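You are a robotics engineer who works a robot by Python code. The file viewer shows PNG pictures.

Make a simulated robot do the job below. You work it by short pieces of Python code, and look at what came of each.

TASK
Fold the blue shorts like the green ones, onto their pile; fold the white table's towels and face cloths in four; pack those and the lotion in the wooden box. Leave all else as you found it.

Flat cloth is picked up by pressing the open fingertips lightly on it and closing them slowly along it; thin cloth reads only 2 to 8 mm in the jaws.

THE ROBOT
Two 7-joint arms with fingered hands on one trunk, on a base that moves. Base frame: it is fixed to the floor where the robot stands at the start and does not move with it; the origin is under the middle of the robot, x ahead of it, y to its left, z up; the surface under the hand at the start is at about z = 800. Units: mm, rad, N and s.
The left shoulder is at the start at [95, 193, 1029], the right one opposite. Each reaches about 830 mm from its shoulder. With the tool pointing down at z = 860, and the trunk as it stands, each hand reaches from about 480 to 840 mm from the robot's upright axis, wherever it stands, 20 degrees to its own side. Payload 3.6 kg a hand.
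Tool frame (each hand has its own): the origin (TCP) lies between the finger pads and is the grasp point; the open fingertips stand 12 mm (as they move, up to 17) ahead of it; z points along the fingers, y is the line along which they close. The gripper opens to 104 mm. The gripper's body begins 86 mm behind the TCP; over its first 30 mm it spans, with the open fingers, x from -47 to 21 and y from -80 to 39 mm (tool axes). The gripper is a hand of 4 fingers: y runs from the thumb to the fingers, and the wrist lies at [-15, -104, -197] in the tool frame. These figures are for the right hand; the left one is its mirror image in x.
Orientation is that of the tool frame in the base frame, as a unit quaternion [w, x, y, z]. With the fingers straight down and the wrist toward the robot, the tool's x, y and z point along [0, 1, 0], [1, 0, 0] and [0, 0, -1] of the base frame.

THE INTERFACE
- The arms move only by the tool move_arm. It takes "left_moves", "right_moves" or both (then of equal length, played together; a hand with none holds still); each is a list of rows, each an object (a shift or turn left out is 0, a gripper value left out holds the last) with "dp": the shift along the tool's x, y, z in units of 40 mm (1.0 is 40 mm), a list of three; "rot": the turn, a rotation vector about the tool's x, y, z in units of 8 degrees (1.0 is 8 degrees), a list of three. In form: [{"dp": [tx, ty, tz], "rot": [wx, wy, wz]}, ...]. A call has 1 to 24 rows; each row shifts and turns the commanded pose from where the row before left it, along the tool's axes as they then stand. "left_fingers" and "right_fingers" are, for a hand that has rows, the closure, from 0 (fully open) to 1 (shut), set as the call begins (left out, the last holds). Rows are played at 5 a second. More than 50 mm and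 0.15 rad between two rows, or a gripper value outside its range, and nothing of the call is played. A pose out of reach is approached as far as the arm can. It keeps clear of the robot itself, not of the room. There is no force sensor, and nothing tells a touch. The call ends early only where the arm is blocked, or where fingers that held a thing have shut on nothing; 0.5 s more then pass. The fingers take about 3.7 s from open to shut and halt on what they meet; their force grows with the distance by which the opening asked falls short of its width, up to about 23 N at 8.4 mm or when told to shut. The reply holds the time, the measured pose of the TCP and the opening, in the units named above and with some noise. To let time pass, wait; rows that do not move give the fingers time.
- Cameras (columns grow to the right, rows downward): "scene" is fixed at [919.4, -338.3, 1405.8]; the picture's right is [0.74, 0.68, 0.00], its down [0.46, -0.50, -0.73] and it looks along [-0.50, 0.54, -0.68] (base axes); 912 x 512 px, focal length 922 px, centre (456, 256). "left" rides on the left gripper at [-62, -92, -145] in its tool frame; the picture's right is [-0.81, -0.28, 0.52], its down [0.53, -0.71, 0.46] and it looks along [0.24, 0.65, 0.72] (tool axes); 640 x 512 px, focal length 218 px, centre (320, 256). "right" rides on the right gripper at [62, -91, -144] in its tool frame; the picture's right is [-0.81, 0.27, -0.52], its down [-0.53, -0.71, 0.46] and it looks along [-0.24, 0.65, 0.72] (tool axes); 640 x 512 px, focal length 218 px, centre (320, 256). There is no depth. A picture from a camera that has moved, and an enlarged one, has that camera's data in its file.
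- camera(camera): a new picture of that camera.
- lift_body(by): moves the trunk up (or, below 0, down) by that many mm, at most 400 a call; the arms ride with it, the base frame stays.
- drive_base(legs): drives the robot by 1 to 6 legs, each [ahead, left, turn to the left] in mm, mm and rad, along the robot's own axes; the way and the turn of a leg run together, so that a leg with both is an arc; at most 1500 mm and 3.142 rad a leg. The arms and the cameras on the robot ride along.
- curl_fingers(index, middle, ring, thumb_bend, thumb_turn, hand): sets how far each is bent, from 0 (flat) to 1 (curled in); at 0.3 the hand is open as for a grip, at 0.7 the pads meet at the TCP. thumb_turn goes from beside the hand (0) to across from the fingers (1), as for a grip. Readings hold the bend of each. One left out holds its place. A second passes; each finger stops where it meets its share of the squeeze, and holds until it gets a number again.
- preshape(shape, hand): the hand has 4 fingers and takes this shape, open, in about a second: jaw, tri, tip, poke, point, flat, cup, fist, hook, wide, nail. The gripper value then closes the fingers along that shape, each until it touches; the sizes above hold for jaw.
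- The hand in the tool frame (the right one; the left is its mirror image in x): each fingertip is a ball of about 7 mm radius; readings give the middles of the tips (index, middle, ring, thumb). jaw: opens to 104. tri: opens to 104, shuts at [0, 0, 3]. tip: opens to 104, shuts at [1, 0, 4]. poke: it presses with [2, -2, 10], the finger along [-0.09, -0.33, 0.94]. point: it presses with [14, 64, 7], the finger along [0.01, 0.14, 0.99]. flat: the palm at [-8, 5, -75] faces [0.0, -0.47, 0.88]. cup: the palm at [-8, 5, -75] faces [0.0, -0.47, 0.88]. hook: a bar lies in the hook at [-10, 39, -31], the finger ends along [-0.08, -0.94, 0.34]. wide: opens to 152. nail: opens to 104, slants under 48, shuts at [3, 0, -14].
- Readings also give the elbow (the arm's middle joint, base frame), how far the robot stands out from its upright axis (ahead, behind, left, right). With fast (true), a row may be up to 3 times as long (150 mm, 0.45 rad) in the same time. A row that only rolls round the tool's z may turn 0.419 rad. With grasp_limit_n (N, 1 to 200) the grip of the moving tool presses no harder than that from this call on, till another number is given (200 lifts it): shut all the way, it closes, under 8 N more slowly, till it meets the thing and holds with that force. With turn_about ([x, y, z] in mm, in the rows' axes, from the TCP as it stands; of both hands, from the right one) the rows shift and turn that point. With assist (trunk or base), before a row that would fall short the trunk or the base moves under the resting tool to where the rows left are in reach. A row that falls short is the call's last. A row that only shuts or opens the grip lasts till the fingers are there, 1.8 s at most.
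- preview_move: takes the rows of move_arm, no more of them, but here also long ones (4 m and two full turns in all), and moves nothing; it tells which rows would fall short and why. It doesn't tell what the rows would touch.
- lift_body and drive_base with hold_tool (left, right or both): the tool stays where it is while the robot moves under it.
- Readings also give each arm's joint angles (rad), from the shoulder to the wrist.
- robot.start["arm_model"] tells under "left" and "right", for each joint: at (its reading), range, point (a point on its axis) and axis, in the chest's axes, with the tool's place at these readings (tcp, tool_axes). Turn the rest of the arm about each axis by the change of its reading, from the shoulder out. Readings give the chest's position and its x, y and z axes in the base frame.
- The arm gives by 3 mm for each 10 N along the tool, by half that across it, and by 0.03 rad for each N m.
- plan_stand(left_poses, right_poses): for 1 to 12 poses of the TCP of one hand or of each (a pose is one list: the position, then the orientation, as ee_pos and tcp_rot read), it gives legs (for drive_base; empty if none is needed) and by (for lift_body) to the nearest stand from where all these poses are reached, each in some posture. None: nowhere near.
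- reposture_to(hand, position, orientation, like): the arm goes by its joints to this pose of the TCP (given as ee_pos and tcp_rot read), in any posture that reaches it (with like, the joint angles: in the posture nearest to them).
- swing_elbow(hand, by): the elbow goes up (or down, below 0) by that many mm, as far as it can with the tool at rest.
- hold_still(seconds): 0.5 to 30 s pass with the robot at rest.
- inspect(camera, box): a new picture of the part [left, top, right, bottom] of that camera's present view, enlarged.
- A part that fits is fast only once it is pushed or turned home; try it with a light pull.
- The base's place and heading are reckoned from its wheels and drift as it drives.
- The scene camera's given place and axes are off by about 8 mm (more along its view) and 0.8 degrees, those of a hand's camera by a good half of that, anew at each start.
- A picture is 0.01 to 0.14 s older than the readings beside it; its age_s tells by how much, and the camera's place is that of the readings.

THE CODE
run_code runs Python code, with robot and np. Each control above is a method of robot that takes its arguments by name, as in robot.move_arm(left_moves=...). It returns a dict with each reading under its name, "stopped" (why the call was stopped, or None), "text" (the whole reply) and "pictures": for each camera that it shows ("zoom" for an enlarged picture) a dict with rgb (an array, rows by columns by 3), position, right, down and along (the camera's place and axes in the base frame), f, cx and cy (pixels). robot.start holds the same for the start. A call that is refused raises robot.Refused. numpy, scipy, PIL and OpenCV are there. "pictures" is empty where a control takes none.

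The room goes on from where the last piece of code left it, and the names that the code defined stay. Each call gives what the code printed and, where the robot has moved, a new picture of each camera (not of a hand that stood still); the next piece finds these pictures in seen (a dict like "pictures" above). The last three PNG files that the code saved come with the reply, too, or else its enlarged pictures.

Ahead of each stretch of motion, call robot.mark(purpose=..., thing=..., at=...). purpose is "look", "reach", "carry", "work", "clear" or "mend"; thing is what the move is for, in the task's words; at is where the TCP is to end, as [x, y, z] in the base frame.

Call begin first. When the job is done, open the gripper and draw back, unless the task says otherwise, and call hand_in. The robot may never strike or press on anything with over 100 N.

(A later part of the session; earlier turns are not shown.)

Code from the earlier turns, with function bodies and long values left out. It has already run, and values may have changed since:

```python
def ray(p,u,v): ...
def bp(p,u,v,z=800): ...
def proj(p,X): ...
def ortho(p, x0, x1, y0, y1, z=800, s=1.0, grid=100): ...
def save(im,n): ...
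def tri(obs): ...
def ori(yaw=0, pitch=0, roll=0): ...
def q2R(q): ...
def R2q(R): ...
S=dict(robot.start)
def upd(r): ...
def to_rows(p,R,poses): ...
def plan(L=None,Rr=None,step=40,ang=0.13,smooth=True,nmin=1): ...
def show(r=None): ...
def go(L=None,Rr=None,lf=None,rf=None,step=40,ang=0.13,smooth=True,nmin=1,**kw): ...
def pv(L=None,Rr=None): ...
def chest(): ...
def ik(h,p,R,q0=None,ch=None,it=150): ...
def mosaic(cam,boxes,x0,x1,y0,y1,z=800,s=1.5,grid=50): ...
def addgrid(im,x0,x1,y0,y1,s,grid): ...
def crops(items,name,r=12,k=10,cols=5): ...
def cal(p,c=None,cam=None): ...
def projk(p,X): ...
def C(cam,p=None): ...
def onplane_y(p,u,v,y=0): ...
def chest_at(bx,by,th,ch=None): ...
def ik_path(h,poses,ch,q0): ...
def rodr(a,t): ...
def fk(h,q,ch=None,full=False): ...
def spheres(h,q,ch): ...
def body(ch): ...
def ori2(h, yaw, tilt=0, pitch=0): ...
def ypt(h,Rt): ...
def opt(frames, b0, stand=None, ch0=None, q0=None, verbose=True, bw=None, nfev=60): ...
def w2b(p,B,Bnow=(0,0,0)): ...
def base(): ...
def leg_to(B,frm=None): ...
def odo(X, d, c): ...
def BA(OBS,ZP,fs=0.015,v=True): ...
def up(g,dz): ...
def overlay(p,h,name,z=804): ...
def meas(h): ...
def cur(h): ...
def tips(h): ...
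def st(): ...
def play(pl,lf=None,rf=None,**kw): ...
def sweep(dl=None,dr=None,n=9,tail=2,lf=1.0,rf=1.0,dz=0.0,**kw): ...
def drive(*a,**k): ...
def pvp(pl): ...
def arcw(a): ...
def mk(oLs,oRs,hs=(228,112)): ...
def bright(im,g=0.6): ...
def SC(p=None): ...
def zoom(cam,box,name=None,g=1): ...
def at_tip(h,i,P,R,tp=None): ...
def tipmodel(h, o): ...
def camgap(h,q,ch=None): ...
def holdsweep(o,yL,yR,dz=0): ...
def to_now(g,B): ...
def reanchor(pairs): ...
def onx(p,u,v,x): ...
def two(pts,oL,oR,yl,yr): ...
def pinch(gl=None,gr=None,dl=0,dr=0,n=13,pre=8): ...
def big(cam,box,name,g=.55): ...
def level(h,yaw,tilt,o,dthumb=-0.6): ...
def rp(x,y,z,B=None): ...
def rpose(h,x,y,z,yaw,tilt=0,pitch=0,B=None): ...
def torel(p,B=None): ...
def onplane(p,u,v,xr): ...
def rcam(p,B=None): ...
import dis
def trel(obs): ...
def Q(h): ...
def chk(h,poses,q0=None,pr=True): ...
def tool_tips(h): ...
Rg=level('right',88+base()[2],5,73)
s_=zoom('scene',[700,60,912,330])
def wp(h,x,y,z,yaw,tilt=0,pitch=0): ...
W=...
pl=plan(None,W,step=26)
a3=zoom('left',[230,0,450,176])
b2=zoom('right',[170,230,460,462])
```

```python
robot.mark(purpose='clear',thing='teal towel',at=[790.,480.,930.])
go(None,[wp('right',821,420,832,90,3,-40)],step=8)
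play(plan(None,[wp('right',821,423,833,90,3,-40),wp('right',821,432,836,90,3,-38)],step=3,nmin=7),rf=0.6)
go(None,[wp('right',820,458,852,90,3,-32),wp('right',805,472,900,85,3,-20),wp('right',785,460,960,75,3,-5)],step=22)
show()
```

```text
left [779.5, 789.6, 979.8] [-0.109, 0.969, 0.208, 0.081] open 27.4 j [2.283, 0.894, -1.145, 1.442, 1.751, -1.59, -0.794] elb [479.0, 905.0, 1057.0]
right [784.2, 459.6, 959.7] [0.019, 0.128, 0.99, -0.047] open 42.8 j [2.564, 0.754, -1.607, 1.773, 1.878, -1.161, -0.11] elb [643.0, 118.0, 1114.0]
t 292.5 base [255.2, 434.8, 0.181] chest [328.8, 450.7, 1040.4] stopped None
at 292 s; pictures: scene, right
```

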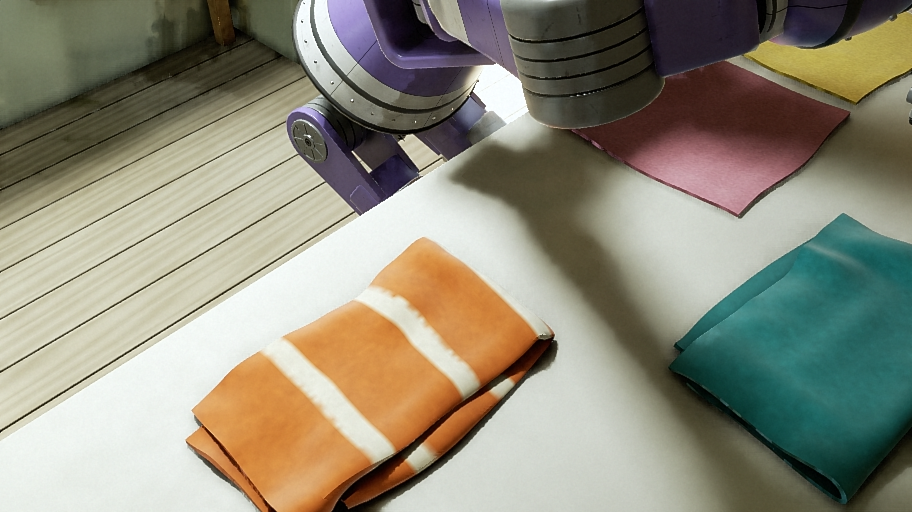

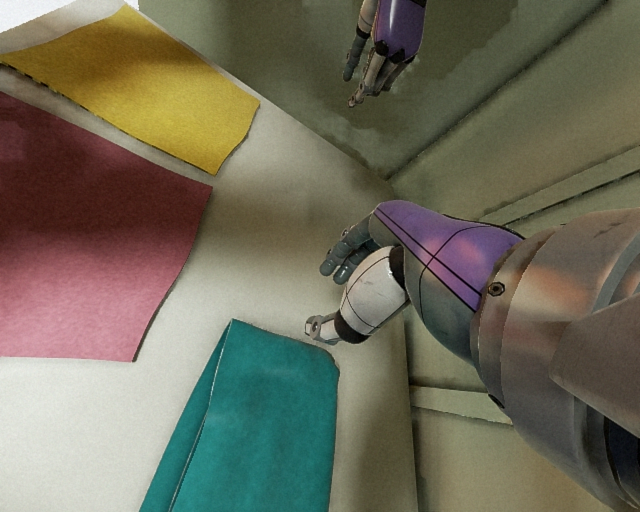

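```python
dis.dis(chest_at) if False else None
print(chest_at(0,450,0.26))
def evalp(h,poses,B,q0,n=6):
    ch=chest_at(B[0],B[1],np.radians(B[2]))
    q=q0; res=[]
    for g in poses:
        q,ep,ea,el=ik(h,g[0],g[1],q,ch,it=120); res.append((np.round(q,2),round(ep,1),round(ea,3),np.round(el),camgap(h,q,ch)[0]))
    return res
qL=np.array([1.8,0.8,-1.0,1.7,1.2,-0.9,0.4]); qR=qL.copy()
for B in [(-10,450,15),(0,470,18),(-30,480,15)]:
    print('stand',B)
    for cy in (496,775):
        for h,y in (('left',cy+95),('right',cy-95)):
            ps=[wp(h,542,y,815,0),wp(h,600,y,945,0),wp(h,650,y,935,0),wp(h,520,y,825,0,0,35)]
            r=evalp(h,ps,B,qL)
            print(' ',h,y,[(e[1],e[2]) for e in r],'elb',[list(e[3]) for e in r][::3], r[0][0], r[-1][0])
        ps=[wp('right',590,cy,815,90),wp('right',590,cy-60,945,90),wp('right',590,cy+70,830,90,0,-38)]
        r=evalp('right',ps,B,np.array([2.1,0.6,-1.4,1.5,1.8,-1.0,-0.7]))
        print('  fold2 right',[(e[1],e[2]) for e in r],'elb',[list(e[3]) for e in r], r[0][0], r[-1][0])
```

```text
(array([  78.49919176,  450.35622048, 1041.1       ]), array([[ 0.80479171, -0.00453784,  0.59349389],
       [ 0.00365205,  0.9999897 ,  0.00269321],
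       [-0.5935    ,  0.        ,  0.8048    ]]))
stand (-10, 450, 15)
  left 591 [(np.float64(0.0), np.float64(0.0)), (np.float64(0.0), np.float64(0.0)), (np.float64(0.0), np.float64(0.0)), (np.float64(0.0), np.float64(0.0))] elb [[np.float64(302.0), np.float64(854.0), np.float64(950.0)], [np.float64(245.0), np.float64(885.0), np.float64(913.0)]] [ 1.81  0.82 -1.14  2.07  0.8  -1.53  1.11] [ 1.55  0.97 -1.3   2.44 -0.12 -1.43  1.43]
  right 401 [(np.float64(0.2), np.float64(0.0)), (np.float64(0.0), np.float64(0.0)), (np.float64(0.1), np.float64(0.0)), (np.float64(0.0), np.float64(0.0))] elb [[np.float64(352.0), np.float64(119.0), np.float64(940.0)], [np.float64(324.0), np.float64(97.0), np.float64(905.0)]] [ 1.84  0.55 -1.2   1.99  0.72 -1.67  1.24] [ 1.72  0.63 -1.49  2.34 -0.13 -1.7   1.49]
  fold2 right [(np.float64(0.0), np.float64(0.0)), (np.float64(0.0), np.float64(0.0)), (np.float64(12.5), np.float64(0.069))] elb [[np.float64(391.0), np.float64(197.0), np.float64(1001.0)], [np.float64(382.0), np.float64(164.0), np.float64(1064.0)], [np.float64(366.0), np.float64(397.0), np.float64(1042.0)]] [ 2.1   0.29 -1.43  1.14  1.89 -1.15 -0.82] [ 2.25 -0.36 -1.57  0.45  1.58 -1.55 -0.76]
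  left 870 [(np.float64(0.0), np.float64(0.0)), (np.float64(0.0), np.float64(0.0)), (np.float64(0.1), np.float64(0.0)), (np.float64(0.0), np.float64(0.0))] elb [[np.float64(155.0), np.float64(947.0), np.float64(1003.0)], [np.float64(63.0), np.float64(956.0), np.float64(1038.0)]] [ 1.65  1.4  -0.99  1.75  1.26 -1.    0.38] [ 1.8   1.73 -1.57  2.08 -0.26 -0.36  1.82]
  right 680 [(np.float64(0.0), np.float64(0.0)), (np.float64(11.4), np.float64(0.041)), (np.float64(27.5), np.float64(0.09)), (np.float64(0.0), np.float64(0.0))] elb [[np.float64(363.0), np.float64(389.0), np.float64(965.0)], [np.float64(367.0), np.float64(395.0), np.float64(1021.0)]] [ 1.95 -0.34 -1.31  1.13  0.56 -1.63  1.32] [ 2.21 -0.36 -1.91  1.49  0.43 -1.71  1.98]
  fold2 right [(np.float64(40.6), np.float64(0.192)), (np.float64(18.2), np.float64(0.1)), (np.float64(155.3), np.float64(0.627))] elb [[np.float64(365.0), np.float64(397.0), np.float64(1005.0)], [np.float64(360.0), np.float64(397.0), np.float64(1087.0)], [np.float64(366.0), np.float64(396.0), np.float64(1027.0)]] [ 2.18 -0.36 -1.69  0.58  2.05 -0.8  -0.73] [ 2.28 -0.36 -1.65  0.68  1.55 -1.01 -0.23]
stand (0, 470, 18)
  left 591 [(np.float64(0.0), np.float64(0.0)), (np.float64(0.0), np.float64(0.0)), (np.float64(0.0), np.float64(0.0)), (np.float64(0.0), np.float64(0.0))] elb [[np.float64(321.0), np.float64(862.0), np.float64(946.0)], [np.float64(272.0), np.float64(890.0), np.float64(908.0)]] [ 1.81  0.77 -1.16  2.1   0.78 -1.58  1.16] [ 1.58  0.9  -1.35  2.46 -0.14 -1.53  1.44]
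  right 401 [(np.float64(0.1), np.float64(0.0)), (np.float64(0.0), np.float64(0.0)), (np.float64(0.1), np.float64(0.0)), (np.float64(0.0), np.float64(0.0))] elb [[np.float64(351.0), np.float64(119.0), np.float64(940.0)], [np.float64(319.0), np.float64(98.0), np.float64(903.0)]] [ 1.83  0.62 -1.19  2.06  0.73 -1.66  1.24] [ 1.68  0.71 -1.47  2.41 -0.15 -1.69  1.48]
  fold2 right [(np.float64(0.0), np.float64(0.0)), (np.float64(0.0), np.float64(0.0)), (np.float64(3.1), np.float64(0.017))] elb [[np.float64(396.0), np.float64(192.0), np.float64(1000.0)], [np.float64(385.0), np.float64(162.0), np.float64(1062.0)], [np.float64(376.0), np.float64(417.0), np.float64(1041.0)]] [ 2.09  0.37 -1.43  1.24  1.89 -1.15 -0.79] [ 2.25 -0.36 -1.57  0.42  1.59 -1.6  -0.78]
  left 870 [(np.float64(0.0), np.float64(0.0)), (np.float64(0.2), np.float64(0.0)), (np.float64(0.1), np.float64(0.0)), (np.float64(0.1), np.float64(0.0))] elb [[np.float64(160.0), np.float64(968.0), np.float64(1005.0)], [np.float64(72.0), np.float64(975.0), np.float64(1043.0)]] [ 1.64  1.42 -1.    1.84  1.22 -1.01  0.47] [ 1.7   1.74 -1.5   2.16 -0.28 -0.44  1.84]
  right 680 [(np.float64(0.1), np.float64(0.0)), (np.float64(0.1), np.float64(0.0)), (np.float64(11.3), np.float64(0.043)), (np.float64(0.0), np.float64(0.0))] elb [[np.float64(381.0), np.float64(387.0), np.float64(957.0)], [np.float64(376.0), np.float64(414.0), np.float64(1061.0)]] [ 1.93 -0.26 -1.31  1.28  0.57 -1.69  1.35] [ 2.36 -0.36 -2.02  1.6   0.58 -1.69  2.15]
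  fold2 right [(np.float64(27.0), np.float64(0.139)), (np.float64(8.8), np.float64(0.049)), (np.float64(128.4), np.float64(0.515))] elb [[np.float64(376.0), np.float64(417.0), np.float64(1007.0)], [np.float64(370.0), np.float64(417.0), np.float64(1089.0)], [np.float64(376.0), np.float64(417.0), np.float64(1051.0)]] [ 2.19 -0.36 -1.67  0.56  2.05 -0.87 -0.76] [ 2.2  -0.36 -1.55  0.75  1.46 -1.12 -0.28]
stand (-30, 480, 15)
  left 591 [(np.float64(0.0), np.float64(0.0)), (np.float64(0.0), np.float64(0.0)), (np.float64(0.1), np.float64(0.0)), (np.float64(0.0), np.float64(0.0))] elb [[np.float64(305.0), np.float64(855.0), np.float64(947.0)], [np.float64(257.0), np.float64(888.0), np.float64(908.0)]] [ 1.84  0.7  -1.17  1.97  0.78 -1.55  1.12] [ 1.62  0.84 -1.35  2.35 -0.1  -1.48  1.43]
  right 401 [(np.float64(0.0), np.float64(0.0)), (np.float64(0.0), np.float64(0.0)), (np.float64(0.1), np.float64(0.0)), (np.float64(0.0), np.float64(0.0))] elb [[np.float64(322.0), np.float64(129.0), np.float64(945.0)], [np.float64(284.0), np.float64(100.0), np.float64(906.0)]] [ 1.85  0.62 -1.19  1.95  0.75 -1.59  1.16] [ 1.67  0.74 -1.41  2.32 -0.11 -1.57  1.45]
  fold2 right [(np.float64(0.1), np.float64(0.0)), (np.float64(0.0), np.float64(0.0)), (np.float64(11.3), np.float64(0.063))] elb [[np.float64(371.0), np.float64(222.0), np.float64(1001.0)], [np.float64(362.0), np.float64(194.0), np.float64(1065.0)], [np.float64(346.0), np.float64(427.0), np.float64(1041.0)]] [ 2.1   0.31 -1.42  1.04  1.92 -1.21 -0.93] [ 2.25 -0.36 -1.57  0.34  1.58 -1.55 -0.87]
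  left 870 [(np.float64(0.0), np.float64(0.0)), (np.float64(0.1), np.float64(0.0)), (np.float64(0.1), np.float64(0.0)), (np.float64(0.0), np.float64(0.0))] elb [[np.float64(161.0), np.float64(968.0), np.float64(991.0)], [np.float64(73.0), np.float64(986.0), np.float64(1035.0)]] [ 1.69  1.31 -1.01  1.75  1.19 -1.06  0.45] [ 1.42  1.65 -1.18  2.1  -0.19 -0.47  1.77]
  right 680 [(np.float64(0.1), np.float64(0.0)), (np.float64(0.1), np.float64(0.001)), (np.float64(16.3), np.float64(0.065)), (np.float64(0.0), np.float64(0.0))] elb [[np.float64(353.0), np.float64(392.0), np.float64(963.0)], [np.float64(359.0), np.float64(397.0), np.float64(1029.0)]] [ 1.95 -0.25 -1.3   1.19  0.58 -1.62  1.28] [ 2.24 -0.26 -1.93  1.56  0.42 -1.68  2.  ]
  fold2 right [(np.float64(32.2), np.float64(0.171)), (np.float64(16.9), np.float64(0.093)), (np.float64(126.3), np.float64(0.529))] elb [[np.float64(346.0), np.float64(426.0), np.float64(1007.0)], [np.float64(341.0), np.float64(427.0), np.float64(1086.0)], [np.float64(346.0), np.float64(427.0), np.float64(1028.0)]] [ 2.17 -0.36 -1.65  0.49  2.06 -0.88 -0.84] [ 2.31 -0.36 -1.78  0.76  1.72 -0.96 -0.36]
at 292 s; pictures: none, as the robot has not moved
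```

```python
def evalp(h,poses,B,q0,pr=None):
    ch=chest_at(B[0],B[1],B[2])
    q=q0; res=[]
    for g in poses:
        q,ep,ea,el=ik(h,g[0],g[1],q,ch,it=120); res.append((np.round(q,2),round(float(ep),1),round(float(ea),2),[int(v) for v in el],int(camgap(h,q,ch)[0])))
    if pr: print('  ',pr,h[0],'err',[e[1] for e in res],'elb',[e[3] for e in res],'gap',[e[4] for e in res],res[0][0],res[-1][0])
    return res
for B in [(-10,440,15),(0,440,20),(-20,420,20)]:
    print('stand',B)
    for cy in (496,775):
        for h,y in (('left',cy+95),('right',cy-95)):
            evalp(h,[wp(h,542,y,815,0),wp(h,650,y,935,0),wp(h,520,y,825,0,0,35)],B,qL,'f1 %d'%cy)
        evalp('right',[wp('right',590,cy,815,90),wp('right',590,cy-60,945,90),wp('right',590,cy+70,830,90,0,-38)],B,np.array([2.1,0.6,-1.4,1.5,1.8,-1.0,-0.7]),'f2')
        evalp('left',[wp('left',590,cy,815,-90),wp('left',590,cy+30,945,-90),wp('left',590,cy-100,830,-90,0,-38)],B,np.array([2.1,0.6,-1.4,1.5,1.8,-1.0,-0.7]),'f2')
```

```text
stand (-10, 440, 15)
   f1 496 l err [0.1, 0.0, 0.0] elb [[271, 833, 945], [324, 762, 1030], [209, 871, 895]] gap [95, 95, 95] [ 1.88  0.46 -1.23  1.85  0.79 -1.48  1.  ] [ 1.66  0.65 -1.37  2.26 -0.06 -1.33  1.33]
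   f1 496 r err [0.0, 0.0, 9.5] elb [[382, 109, 948], [419, 157, 1007], [395, 118, 974]] gap [95, 95, 95] [ 1.76  0.9  -1.11  2.2   0.76 -1.7   1.35] [ 1.99  0.88 -1.82  2.47 -0.04 -1.86  1.81]
   f2 r err [0.1, 0.0, 0.1] elb [[422, 166, 1000], [409, 136, 1055], [428, 375, 1050]] gap [86, 74, 69] [ 2.08  0.72 -1.43  1.45  1.85 -1.09 -0.67] [ 2.28  0.04 -1.67  0.79  1.69 -1.57 -0.56]
   f2 l err [0.1, 0.1, 35.5] elb [[337, 711, 1004], [335, 711, 1074], [338, 590, 1051]] gap [66, 50, 66] [ 2.11  0.03 -1.41  0.8   1.97 -1.32 -1.14] [ 2.2  -0.36 -1.43  0.68  1.43 -1.51 -0.75]
   f1 775 l err [0.0, 0.1, 0.0] elb [[155, 932, 968], [272, 850, 1041], [40, 953, 948]] gap [95, 94, 95] [ 1.83  0.96 -1.08  1.55  1.18 -1.12  0.29] [ 1.3   1.26 -0.84  1.95  0.42 -0.42  0.93]
   f1 775 r err [0.0, 0.0, 0.0] elb [[415, 383, 949], [407, 424, 1048], [409, 389, 939]] gap [95, 95, 95] [ 1.92 -0.   -1.25  1.42  0.56 -1.78  1.43] [ 1.92 -0.02 -1.63  1.69  0.05 -1.95  1.72]
   f2 r err [13.6, 5.4, 230.4] elb [[386, 460, 1013], [378, 454, 1106], [385, 461, 1015]] gap [80, 69, 77] [ 2.16 -0.36 -1.33  0.07  1.83 -1.13 -0.96] [ 2.18 -0.36 -0.8   0.11  0.63 -1.51 -0.56]
   f2 l err [12.4, 28.7, 12.5] elb [[311, 791, 1016], [300, 802, 1080], [343, 624, 1038]] gap [59, 47, 48] [ 2.17  0.18 -1.38  0.13  2.   -1.73 -1.84] [ 2.24 -0.25 -1.63  0.07  1.63 -1.67 -1.5 ]
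stand (0, 440, 20)
   f1 496 l err [0.0, 0.0, 0.0] elb [[267, 830, 945], [318, 756, 1033], [204, 868, 891]] gap [95, 95, 95] [ 1.9   0.36 -1.26  1.81  0.79 -1.47  0.98] [ 1.68  0.56 -1.41  2.22 -0.06 -1.32  1.31]
   f1 496 r err [0.0, 0.0, 27.7] elb [[396, 104, 957], [433, 151, 1004], [420, 142, 954]] gap [95, 95, 95] [ 1.71  1.05 -1.07  2.3   0.78 -1.71  1.41] [ 1.87  0.92 -1.75  2.47 -0.1  -1.97  1.79]
   f2 r err [0.0, 0.0, 0.0] elb [[436, 156, 1003], [420, 127, 1051], [460, 354, 1050]] gap [88, 76, 75] [ 2.07  0.88 -1.42  1.59  1.83 -1.06 -0.61] [ 2.28  0.24 -1.65  1.04  1.66 -1.57 -0.42]
   f2 l err [0.0, 0.0, 47.0] elb [[332, 697, 1006], [329, 693, 1078], [333, 620, 1051]] gap [65, 47, 70] [ 2.12 -0.11 -1.41  0.69  1.97 -1.34 -1.19] [ 2.18 -0.36 -1.39  0.82  1.38 -1.48 -0.69]
   f1 775 l err [0.0, 0.0, 0.0] elb [[155, 930, 965], [271, 842, 1048], [39, 950, 930]] gap [95, 94, 95] [ 1.87  0.84 -1.11  1.52  1.16 -1.13  0.28] [ 1.38  1.14 -0.9   1.92  0.5  -0.46  0.79]
   f1 775 r err [0.0, 0.1, 0.0] elb [[441, 384, 942], [443, 412, 1034], [441, 418, 1019]] gap [95, 95, 95] [ 1.89  0.12 -1.23  1.55  0.57 -1.86  1.49] [ 2.21  0.02 -1.9   1.79  0.44 -1.96  2.09]
   f2 r err [0.1, 0.0, 121.4] elb [[430, 439, 1011], [453, 373, 1075], [372, 516, 1037]] gap [87, 85, 83] [ 2.14 -0.05 -1.44  0.63  1.79 -1.05 -0.65] [ 2.27 -0.27 -1.71  0.42  1.71 -1.34 -0.42]
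   f2 l err [17.7, 33.9, 8.6] elb [[305, 787, 1017], [295, 798, 1082], [335, 626, 1038]] gap [60, 48, 50] [ 2.17  0.07 -1.38  0.1   2.   -1.73 -1.84] [ 2.24 -0.34 -1.63  0.07  1.63 -1.65 -1.5 ]
stand (-20, 420, 20)
   f1 496 l err [0.0, 0.1, 0.0] elb [[246, 814, 949], [300, 730, 1039], [177, 854, 892]] gap [95, 95, 95] [ 1.91  0.37 -1.25  1.72  0.81 -1.41  0.91] [ 1.67  0.58 -1.36  2.16 -0.02 -1.22  1.27]
   f1 496 r err [0.0, 0.0, 8.8] elb [[390, 106, 952], [424, 154, 1006], [403, 120, 971]] gap [95, 95, 95] [ 1.74  0.97 -1.09  2.2   0.76 -1.71  1.38] [ 1.96  0.93 -1.78  2.47 -0.04 -1.89  1.81]
   f2 r err [0.0, 0.0, 0.1] elb [[427, 163, 1002], [414, 132, 1054], [429, 374, 1048]] gap [86, 75, 69] [ 2.07  0.79 -1.42  1.46  1.84 -1.08 -0.65] [ 2.28  0.11 -1.66  0.78  1.67 -1.58 -0.55]
   f2 l err [0.1, 8.3, 54.5] elb [[315, 618, 1020], [311, 651, 1083], [313, 600, 1054]] gap [58, 41, 69] [ 2.16 -0.31 -1.38  0.21  2.   -1.47 -1.45] [ 2.21 -0.36 -1.47  0.71  1.46 -1.45 -0.76]
   f1 775 l err [0.0, 2.3, 0.0] elb [[151, 902, 969], [285, 757, 1085], [35, 928, 928]] gap [95, 91, 95] [ 1.9   0.79 -1.12  1.37  1.2  -1.11  0.18] [ 1.44  1.09 -0.92  1.8   0.64 -0.42  0.64]
   f1 775 r err [0.0, 0.0, 0.0] elb [[416, 383, 950], [407, 424, 1049], [410, 389, 939]] gap [95, 95, 95] [ 1.92  0.06 -1.24  1.4   0.56 -1.78  1.44] [ 1.92  0.04 -1.6   1.66  0.05 -1.95  1.72]
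   f2 r err [14.5, 4.9, 172.8] elb [[384, 459, 1013], [372, 464, 1092], [375, 471, 1036]] gap [80, 66, 74] [ 2.16 -0.32 -1.33  0.07  1.83 -1.12 -0.95] [ 2.23 -0.36 -1.6   0.07  1.6  -1.45 -0.58]
   f2 l err [37.4, 53.7, 0.1] elb [[284, 770, 1019], [273, 781, 1084], [315, 620, 1039]] gap [62, 50, 54] [ 2.18  0.08 -1.37  0.07  1.99 -1.72 -1.87] [ 2.24 -0.3  -1.62  0.1   1.61 -1.6  -1.53]
at 292 s; pictures: none, as the robot has not moved
```

```python
B=(-30,430,10)
for cy in (496,775):
    for h,y in (('left',cy+95),('right',cy-95)):
        evalp(h,[wp(h,542,y,815,0),wp(h,690,y-cy+496,935,0,0,15),wp(h,520,y-cy+496,825,0,0,35)],B,qL,'f1 %d'%cy)
evalp('right',[wp('right',585,496,815,90),wp('right',585,400,945,90),wp('right',585,560,830,90,0,-38),wp('right',585,250,830,90,0,35)],B,np.array([2.1,0.6,-1.4,1.5,1.8,-1.0,-0.7]),'f2')
robot.mark(purpose='reach',thing='pink face cloth',at=[540.,401.,900.])
upd(robot.preshape(shape='jaw',hand='left'))
drive((-30,430,10))
L=[wp('left',520,690,960,-35,5,0),wp('left',535,600,900,0,0,0)]; R_=[wp('right',520,405,945,40,0,0),wp('right',535,392,900,0,0,0)]
pl=plan(L,R_,step=30,ang=0.14)
if pvp(pl): play(pl,lf=0.3,rf=0.3)
show()
```

```text
f1 496 l err [0.0, 0.0, 0.0] elb [[263, 828, 948], [314, 765, 1006], [196, 865, 896]] gap [95, 95, 95] [ 1.87  0.58 -1.2   1.84  0.81 -1.45  0.97] [ 1.6   0.77 -1.28  2.26 -0.05 -1.29  1.31]
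   f1 496 r err [0.0, 0.0, 0.0] elb [[362, 114, 943], [392, 157, 998], [336, 97, 905]] gap [95, 95, 95] [ 1.81  0.72 -1.15  2.04  0.73 -1.68  1.28] [ 1.65  0.78 -1.41  2.38 -0.14 -1.74  1.51]
   f1 775 l err [0.1, 0.0, 0.0] elb [[152, 918, 973], [314, 765, 1006], [196, 865, 896]] gap [95, 95, 95] [ 1.81  1.04 -1.05  1.51  1.21 -1.1   0.24] [ 1.6   0.77 -1.28  2.26 -0.05 -1.29  1.31]
   f1 775 r err [0.0, 0.0, 0.0] elb [[373, 387, 962], [392, 157, 997], [336, 97, 905]] gap [95, 95, 95] [ 1.96 -0.17 -1.27  1.17  0.56 -1.66  1.34] [ 1.65  0.78 -1.4   2.38 -0.14 -1.74  1.5 ]
   f2 r err [0.1, 0.0, 5.5, 259.7] elb [[399, 182, 1000], [380, 126, 1058], [364, 418, 1042], [357, 430, 1021]] gap [83, 68, 52, 35] [ 2.09  0.5  -1.43  1.25  1.87 -1.12 -0.75] [ 2.26 -0.36 -2.53  0.07  2.48 -1.69 -1.13]
10 rows; every row is in reach
left [534.4, 600.6, 899.8] [-0.001, 0.708, 0.706, 0.001] open 71.7 j [2.196, 0.621, -1.337, 1.822, 1.072, -1.445, 0.998] elb [260.0, 840.0, 1032.0]
right [534.9, 392.0, 900.2] [0.002, 0.708, 0.707, 0.003] open 70.3 j [2.62, 0.78, -1.838, 2.032, 1.19, -1.374, 1.478] elb [346.0, 100.0, 1118.0]
t 298.7 base [-34.9, 426.9, 0.179] chest [40.0, 444.1, 1040.1] stopped None
at 299 s; pictures: scene, right, left
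```

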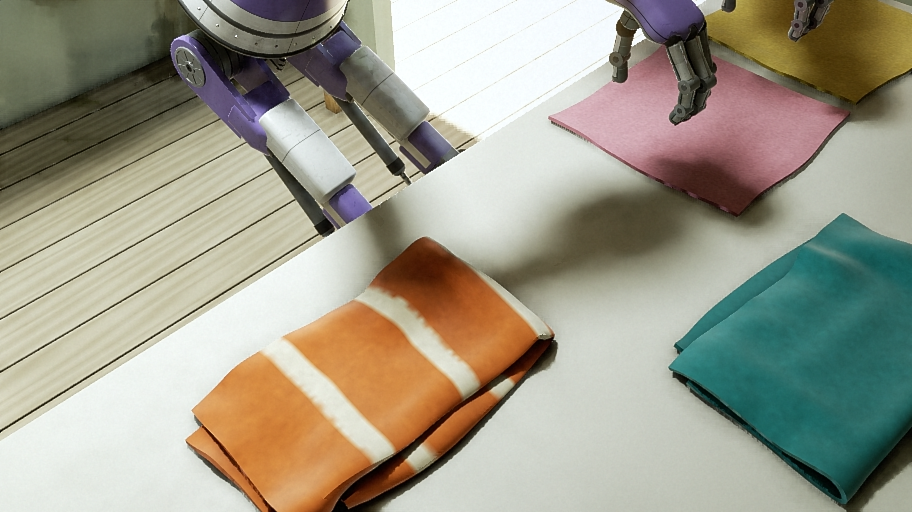

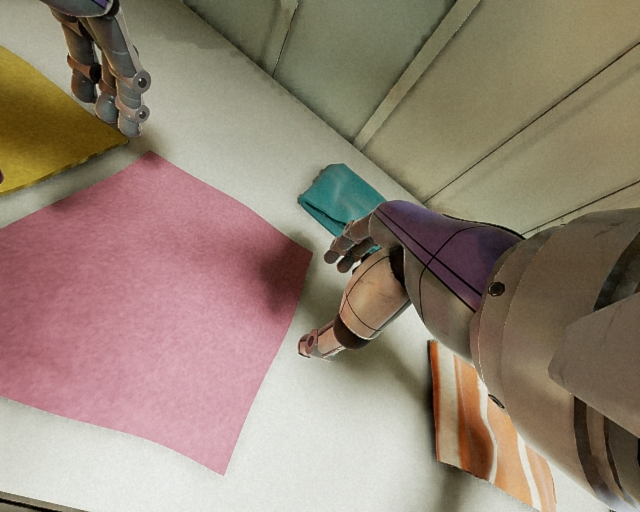

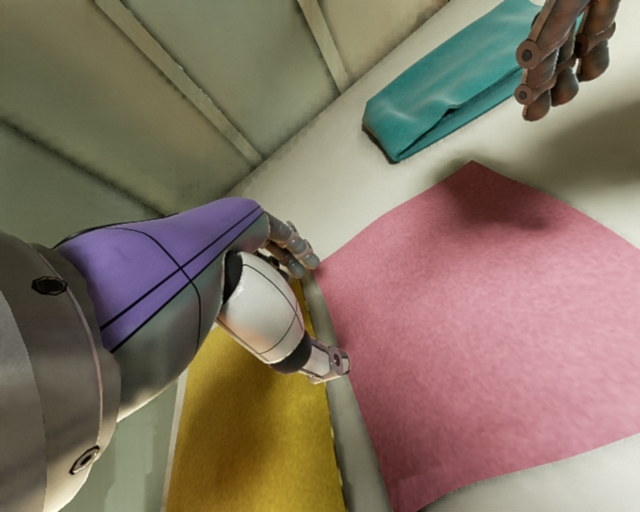

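```python
cl=C('left'); cr=C('right')
a=ortho(cl,380,720,330,680,805,1.6,50); b=ortho(cr,380,720,330,680,805,1.6,50)
save(bright(np.hstack([a,b]),0.7),'o.png')
for nm,c,pts in [('L',cl,[(472,160),(313,266),(393,511),(640,432),(600,222)]),('R',cr,[(151,151),(312,253),(224,474),(0,396),(0,228)])]:
    for u,v in pts: print(nm,(u,v),np.round(bp(c,u,v,805),0))
```

```text
L (472, 160) [655. 388. 805.]
L (313, 266) [653. 633. 805.]
L (393, 511) [403. 637. 805.]
L (640, 432) [406. 471. 805.]
L (600, 222) [521. 379. 805.]
R (151, 151) [649. 633. 805.]
R (312, 253) [651. 389. 805.]
R (224, 474) [405. 387. 805.]
R (0, 396) [409. 542. 805.]
R (0, 228) [496. 633. 805.]
at 299 s; pictures: o.png
```

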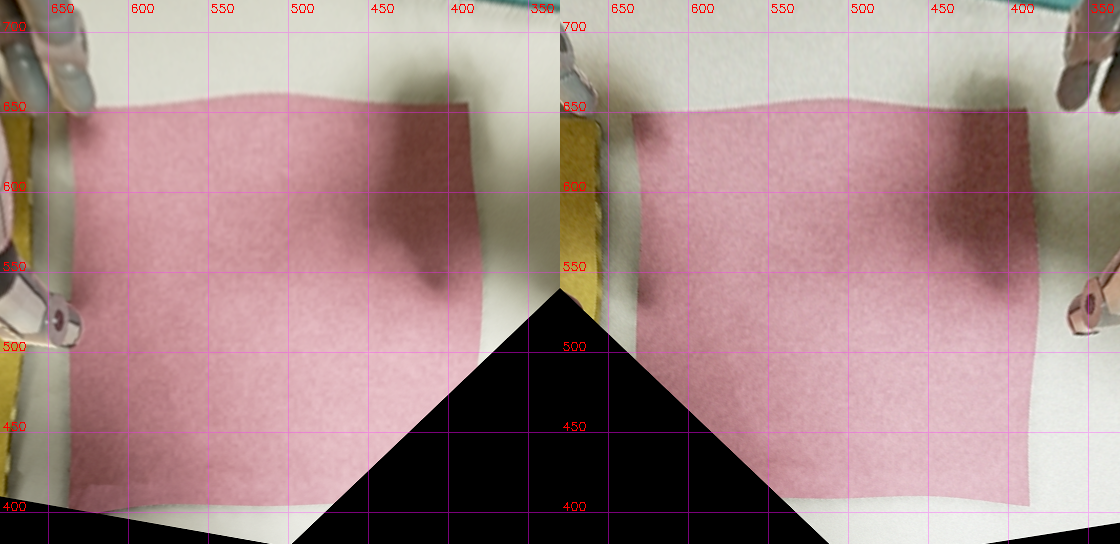

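```python
def gpose(h,x,y,yaw,tilt,o,zt):
    Rg=level(h,yaw,tilt,o); tz=Rg.apply(tipmodel(h,o))[:,2]
    return (np.array([x,y,zt-tz.min()]),Rg)
gl=gpose('left',529,605,0,2,60,808.7); gr=gpose('right',529,411,0,2,60,808.7)
print(gl[0],gr[0])
pl=plan([up(gl,12)],[up(gr,12)],step=20,nmin=4)
robot.mark(purpose='reach',thing='pink face cloth',at=list(map(float,gr[0])))
if pvp(pl):
    play(pl,lf=0.42,rf=0.42)
    pinch(gl,gr,0,0,n=11,pre=5)
    print(tool_tips('left'),tool_tips('right'))
    b2=zoom('right',[220,220,400,364]); a3=zoom('left',[240,220,420,364])
    save(bright(np.hstack([a3['rgb'],b2['rgb']]),0.6),'z.png')
```

```text
[529.         605.         812.44234431] [529.         411.         812.47723849]
4 rows; every row is in reach
left [529.  603.9 814.3] d [ 0.  -1.1  1.9] [0.1 1.7 1.1] open 59.9 j [2.049, 0.651, -1.435, 1.883, 0.869, -1.34, 1.082]
   tips [[567.7, 598.4, 810.3], [567.0, 615.3, 811.2], [567.1, 632.2, 816.0], [491.7, 603.7, 810.6]]
right [527.5 411.  813.8] d [-1.5  0.   1.3] [0.3 2.  0.6] open 59.1 j [2.461, 0.691, -1.936, 2.049, 0.979, -1.333, 1.646]
   tips [[565.2, 417.1, 810.2], [565.4, 400.2, 810.6], [565.0, 383.6, 815.3], [489.5, 411.4, 810.4]]
t 300.4 base [-34.9 426.9  10.3] stopped None
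left [528.3 603.1 814.8] d [-0.7 -1.9  2.4] [0.1 1.6 1.1] open 0.0 j [2.049, 0.651, -1.433, 1.885, 0.871, -1.342, 1.084]
   tips [[531.9, 596.4, 808.9], [532.4, 615.5, 811.3], [528.8, 631.1, 814.5], [515.6, 603.3, 810.6]]
right [527.8 411.8 814.9] d [-1.2  0.8  2.4] [0.3 1.8 0.6] open 0.0 j [2.463, 0.691, -1.934, 2.047, 0.979, -1.332, 1.644]
   tips [[531.9, 418.1, 810.0], [529.6, 398.4, 810.0], [526.4, 384.1, 816.2], [513.3, 411.9, 811.0]]
t 305.8 base [-34.9 426.9  10.3] stopped None
[[-6.9, 3.5, 5.8], [12.3, 4.1, 3.9], [28.0, 0.6, 1.1], [0.1, -12.8, 4.0]] [[6.4, 4.1, 4.7], [-13.3, 1.7, 5.3], [-27.7, -1.5, -0.5], [0.3, -14.5, 3.7]]
[[ -6.9   3.5   5.8]
 [ 12.3   4.1   3.9]
 [ 28.    0.6   1.1]
 [  0.1 -12.8   4. ]] [[  6.4   4.1   4.7]
 [-13.3   1.7   5.3]
 [-27.7  -1.5  -0.5]
 [  0.3 -14.5   3.7]]
at 306 s; pictures: scene, right, left, z.png
```

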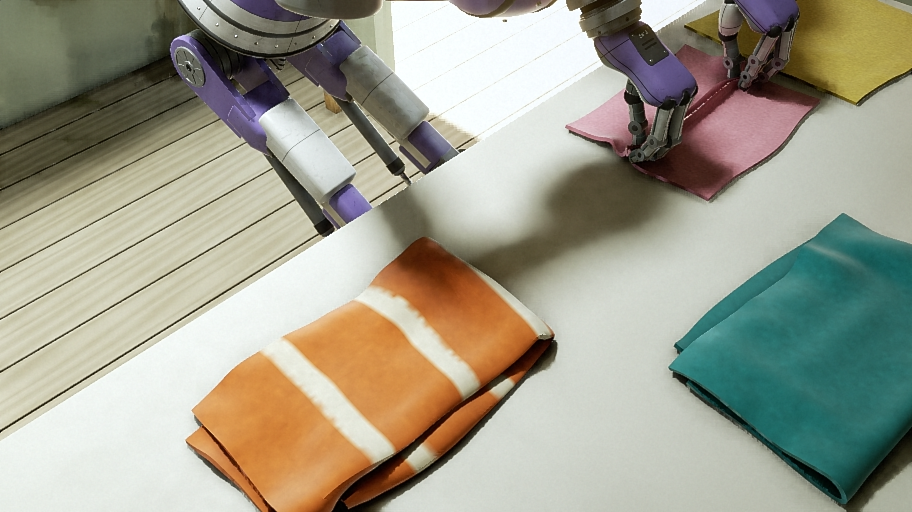

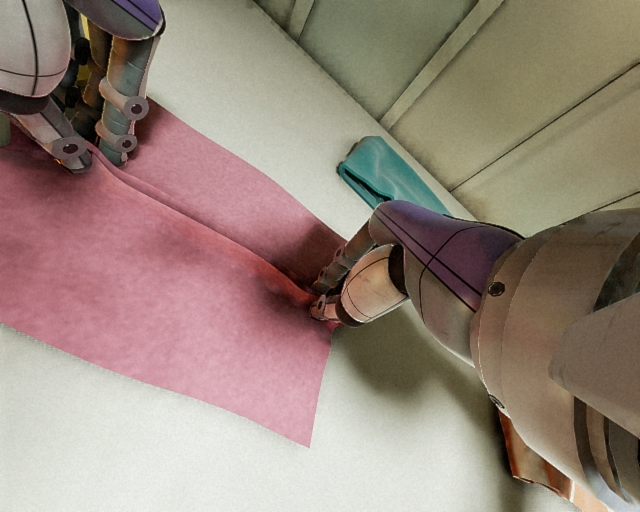

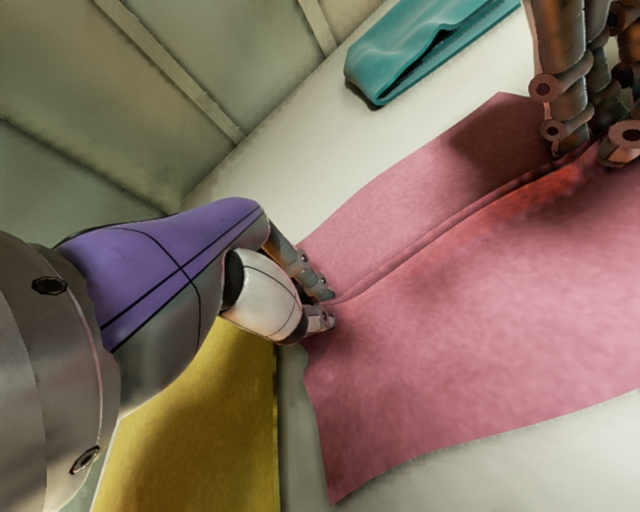

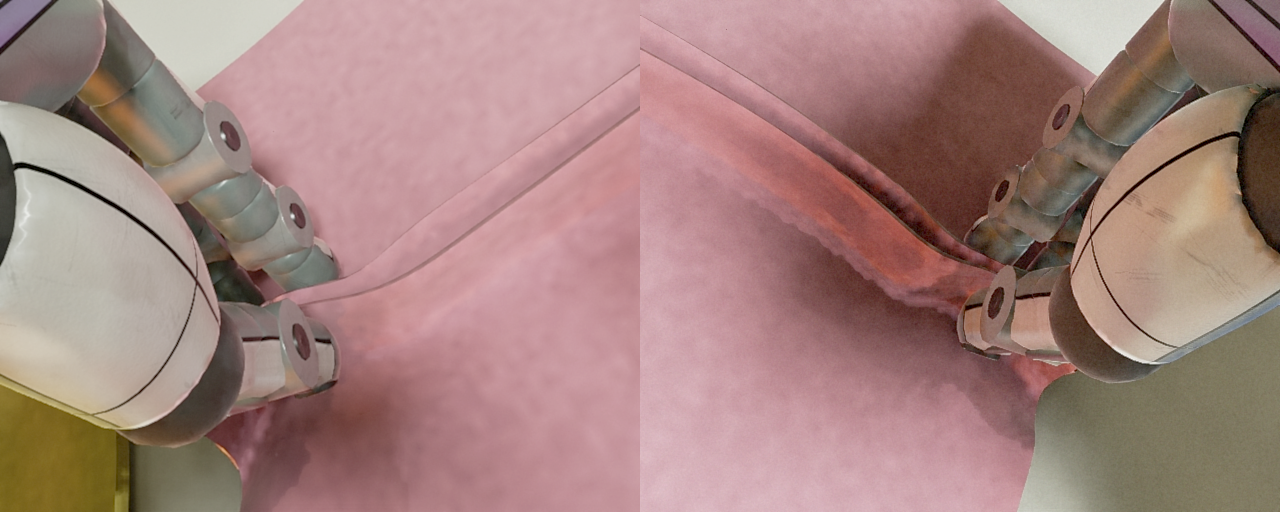

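```python
way=[(532,850,0),(560,905,3),(620,926,8),(680,924,14)]
L=[wp('left',x,604,z,0,2,p) for x,z,p in way]; R_=[wp('right',x,411,z,0,2,p) for x,z,p in way]
pl=plan(L,R_,step=20)
robot.mark(purpose='work',thing='pink face cloth',at=list(map(float,R_[-1][0])))
if pvp(pl): play(pl)
show()
s_=zoom('scene',[660,20,912,260]); save(bright(s_['rgb'],0.8),'zs.png')
```

```text
12 rows; every row is in reach
left [680.2, 603.6, 923.7] [0.073, 0.701, 0.703, 0.095] open 0.0 j [2.213, 0.384, -1.367, 1.293, 0.89, -1.133, 0.803] elb [301.0, 778.0, 1035.0]
right [680.5, 411.2, 922.3] [0.095, 0.702, 0.702, 0.07] open 0.0 j [2.553, 0.571, -1.883, 1.546, 1.004, -1.161, 1.316] elb [376.0, 161.0, 1113.0]
t 308.7 base [-34.9, 426.9, 0.179] chest [40.4, 444.1, 1039.4] stopped None
at 309 s; pictures: scene, right, left, zs.png
```

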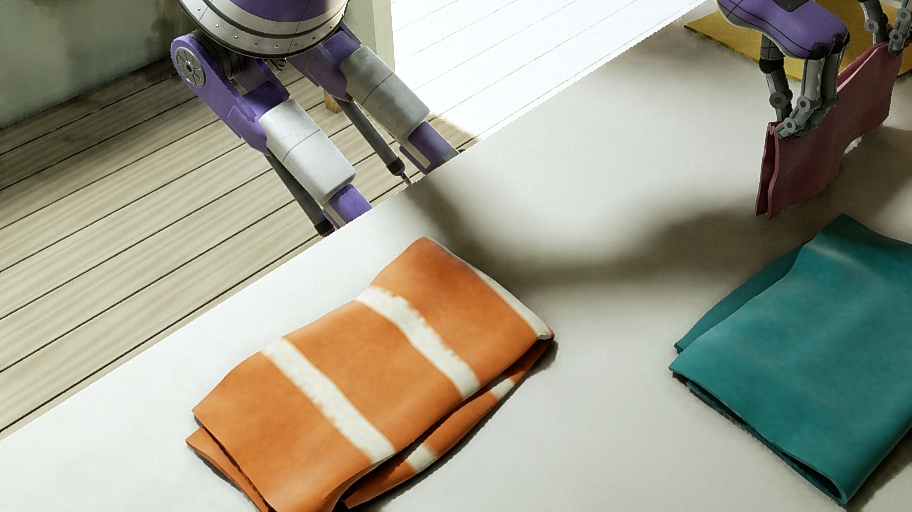

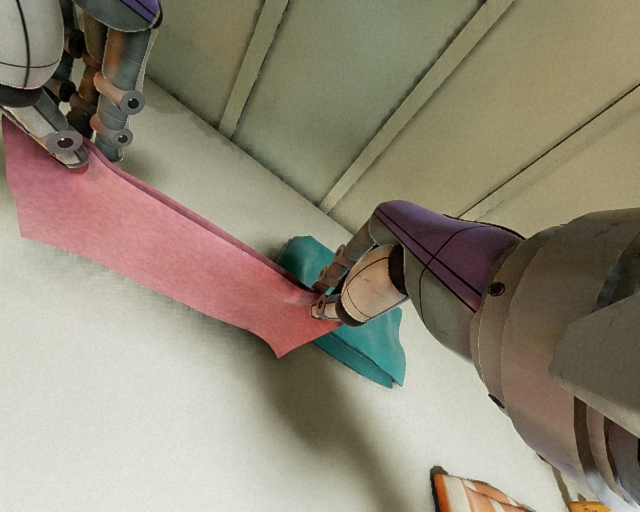

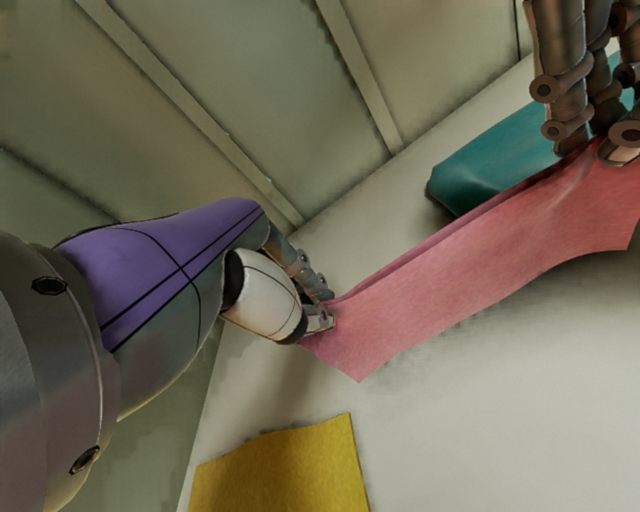

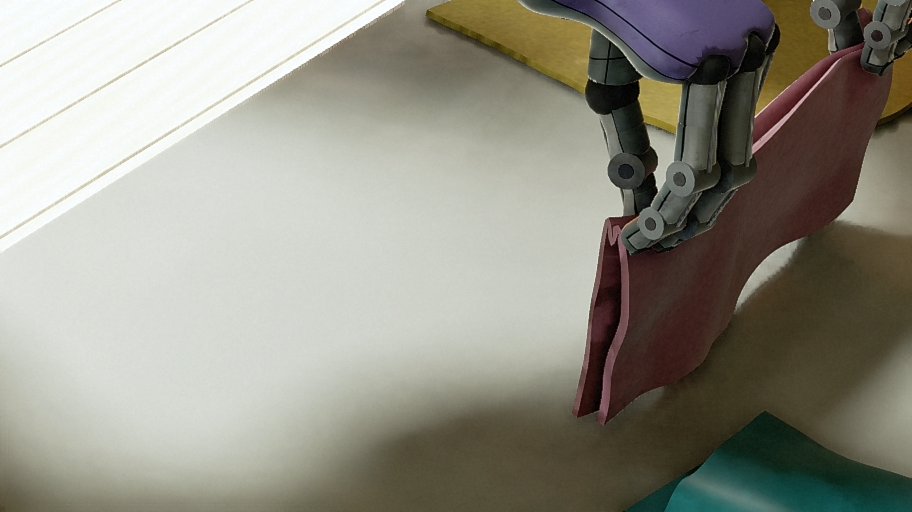

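```python
way=[(668,906,19),(640,886,24),(595,852,31),(560,830,36),(540,824,38)]
L=[wp('left',x,604,z,0,2,p) for x,z,p in way]; R_=[wp('right',x,411,z,0,2,p) for x,z,p in way]
pl=plan(L,R_,step=17)
robot.mark(purpose='work',thing='pink face cloth',at=list(map(float,R_[-1][0])))
if pvp(pl):
    play(pl); st()
    s_=zoom('scene',[560,30,860,230]); save(bright(s_['rgb'],0.8),'zs.png')
    robot.mark(purpose='clear',thing='pink face cloth',at=[510.,411.,890.])
    way=[(538,827,37),(530,833,35)]
    play(plan([wp('left',x,604,z,0,2,p) for x,z,p in way],[wp('right',x,411,z,0,2,p) for x,z,p in way],step=3,nmin=7),lf=0.7,rf=0.7)
    way=[(512,848,30),(508,885,20)]
    go([wp('left',x,604,z,0,2,p) for x,z,p in way],[wp('right',x,411,z,0,2,p) for x,z,p in way],step=18)
    show()
    s_=zoom('scene',[560,30,860,230]); save(bright(s_['rgb'],0.8),'zs2.png')
```

```text
11 rows; every row is in reach
left [540.4 603.1 824.3] d [ 0.4 -0.9  0.3] [ 0.2  1.9 38.6] open 0.0 j [1.782, 0.771, -1.499, 2.157, -0.117, -1.239, 1.478]
   tips [[548.1, 596.5, 823.7], [547.7, 615.5, 823.5], [541.1, 630.9, 825.2], [533.8, 604.7, 814.8]]
right [539.8 411.2 824.5] d [-0.2  0.2  0.5] [-0.   1.7 38.1] open 0.0 j [2.309, 0.621, -2.122, 2.269, 0.103, -1.737, 2.044]
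   tips [[548.2, 416.7, 823.5], [546.6, 399.0, 822.5], [537.8, 383.5, 824.6], [533.3, 411.6, 814.0]]
t 312.4 base [-34.9 426.9  10.3] stopped None
left [508.0, 604.0, 884.8] [0.111, 0.692, 0.7, 0.136] open 32.2 j [2.033, 0.77, -1.356, 2.215, 0.571, -1.419, 1.251] elb [224.0, 873.0, 993.0]
right [507.4, 410.6, 884.6] [0.136, 0.7, 0.692, 0.113] open 34.2 j [2.489, 0.716, -1.852, 2.334, 0.696, -1.637, 1.834] elb [364.0, 120.0, 1092.0]
t 315.6 base [-34.9, 426.9, 0.179] chest [39.9, 444.1, 1040.6] stopped None
at 316 s; pictures: scene, right, left, zs.png, zs2.png
```

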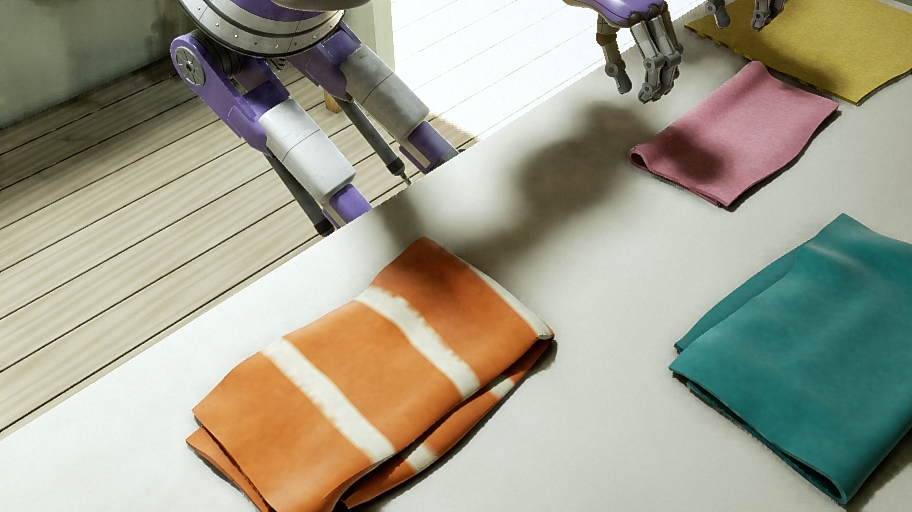

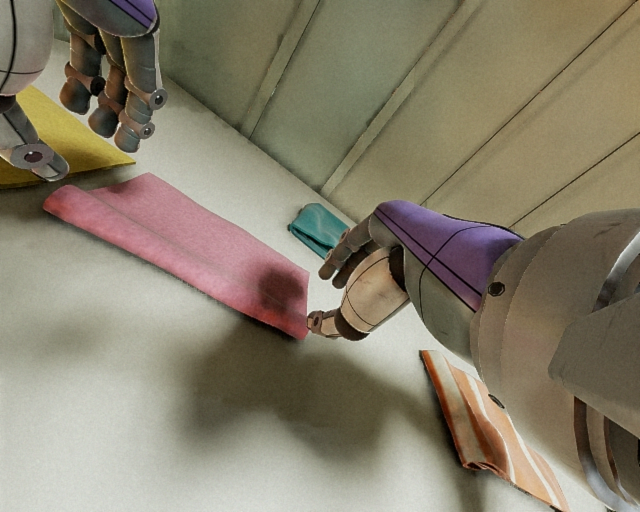

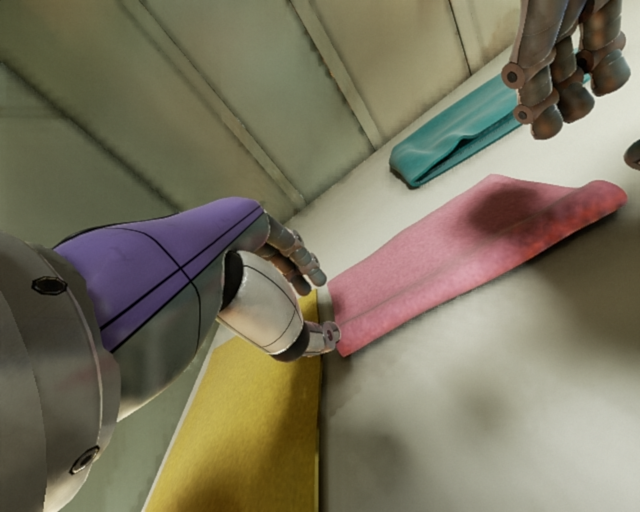

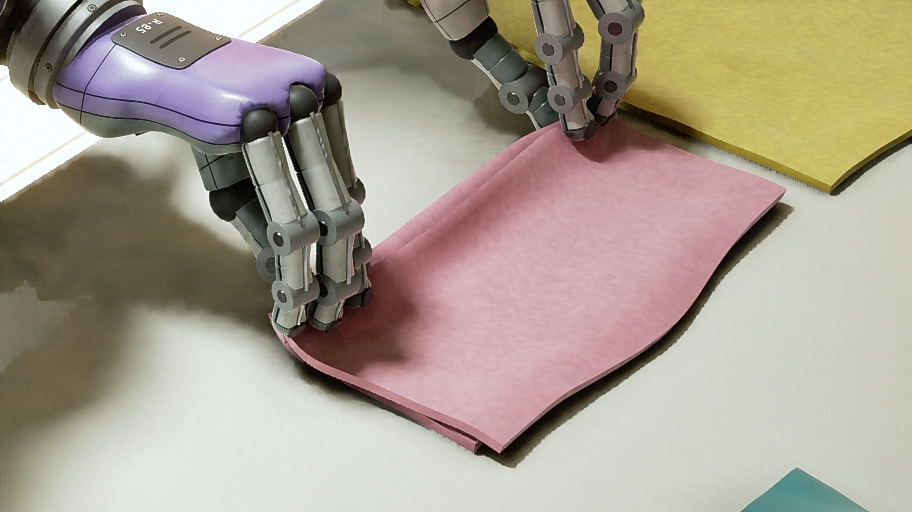

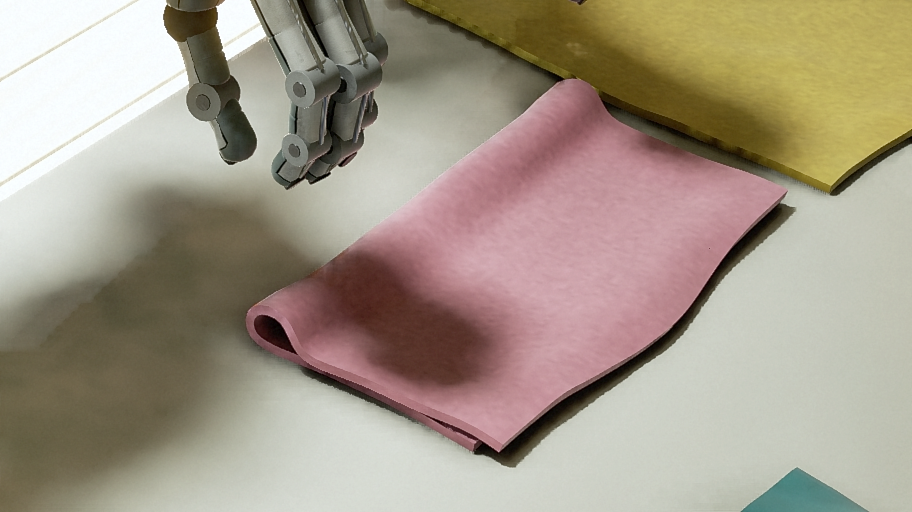

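```python
cl=C('left'); cr=C('right')
a=ortho(cl,480,700,340,680,810,1.8,50); b=ortho(cr,480,700,340,680,810,1.8,50)
save(bright(np.hstack([a,b]),0.7),'o.png')
for nm,c,pts in [('L',cl,[(492,174),(326,281),(343,356),(626,203)]),('R',cr,[(147,172),(308,273),(305,338),(44,208)])]:
    for u,v in pts: print(nm,(u,v),np.round(bp(c,u,v,810),0))
print(S['trunk travel left (down, up)'])
```

```text
L (492, 174) [640. 390. 810.]
L (326, 281) [641. 638. 810.]
L (343, 356) [513. 632. 810.]
L (626, 203) [517. 383. 810.]
R (147, 172) [631. 635. 810.]
R (308, 273) [634. 392. 810.]
R (305, 338) [522. 381. 810.]
R (44, 208) [514. 626. 810.]
[-256.0, 280.0]
at 316 s; pictures: o.png
```

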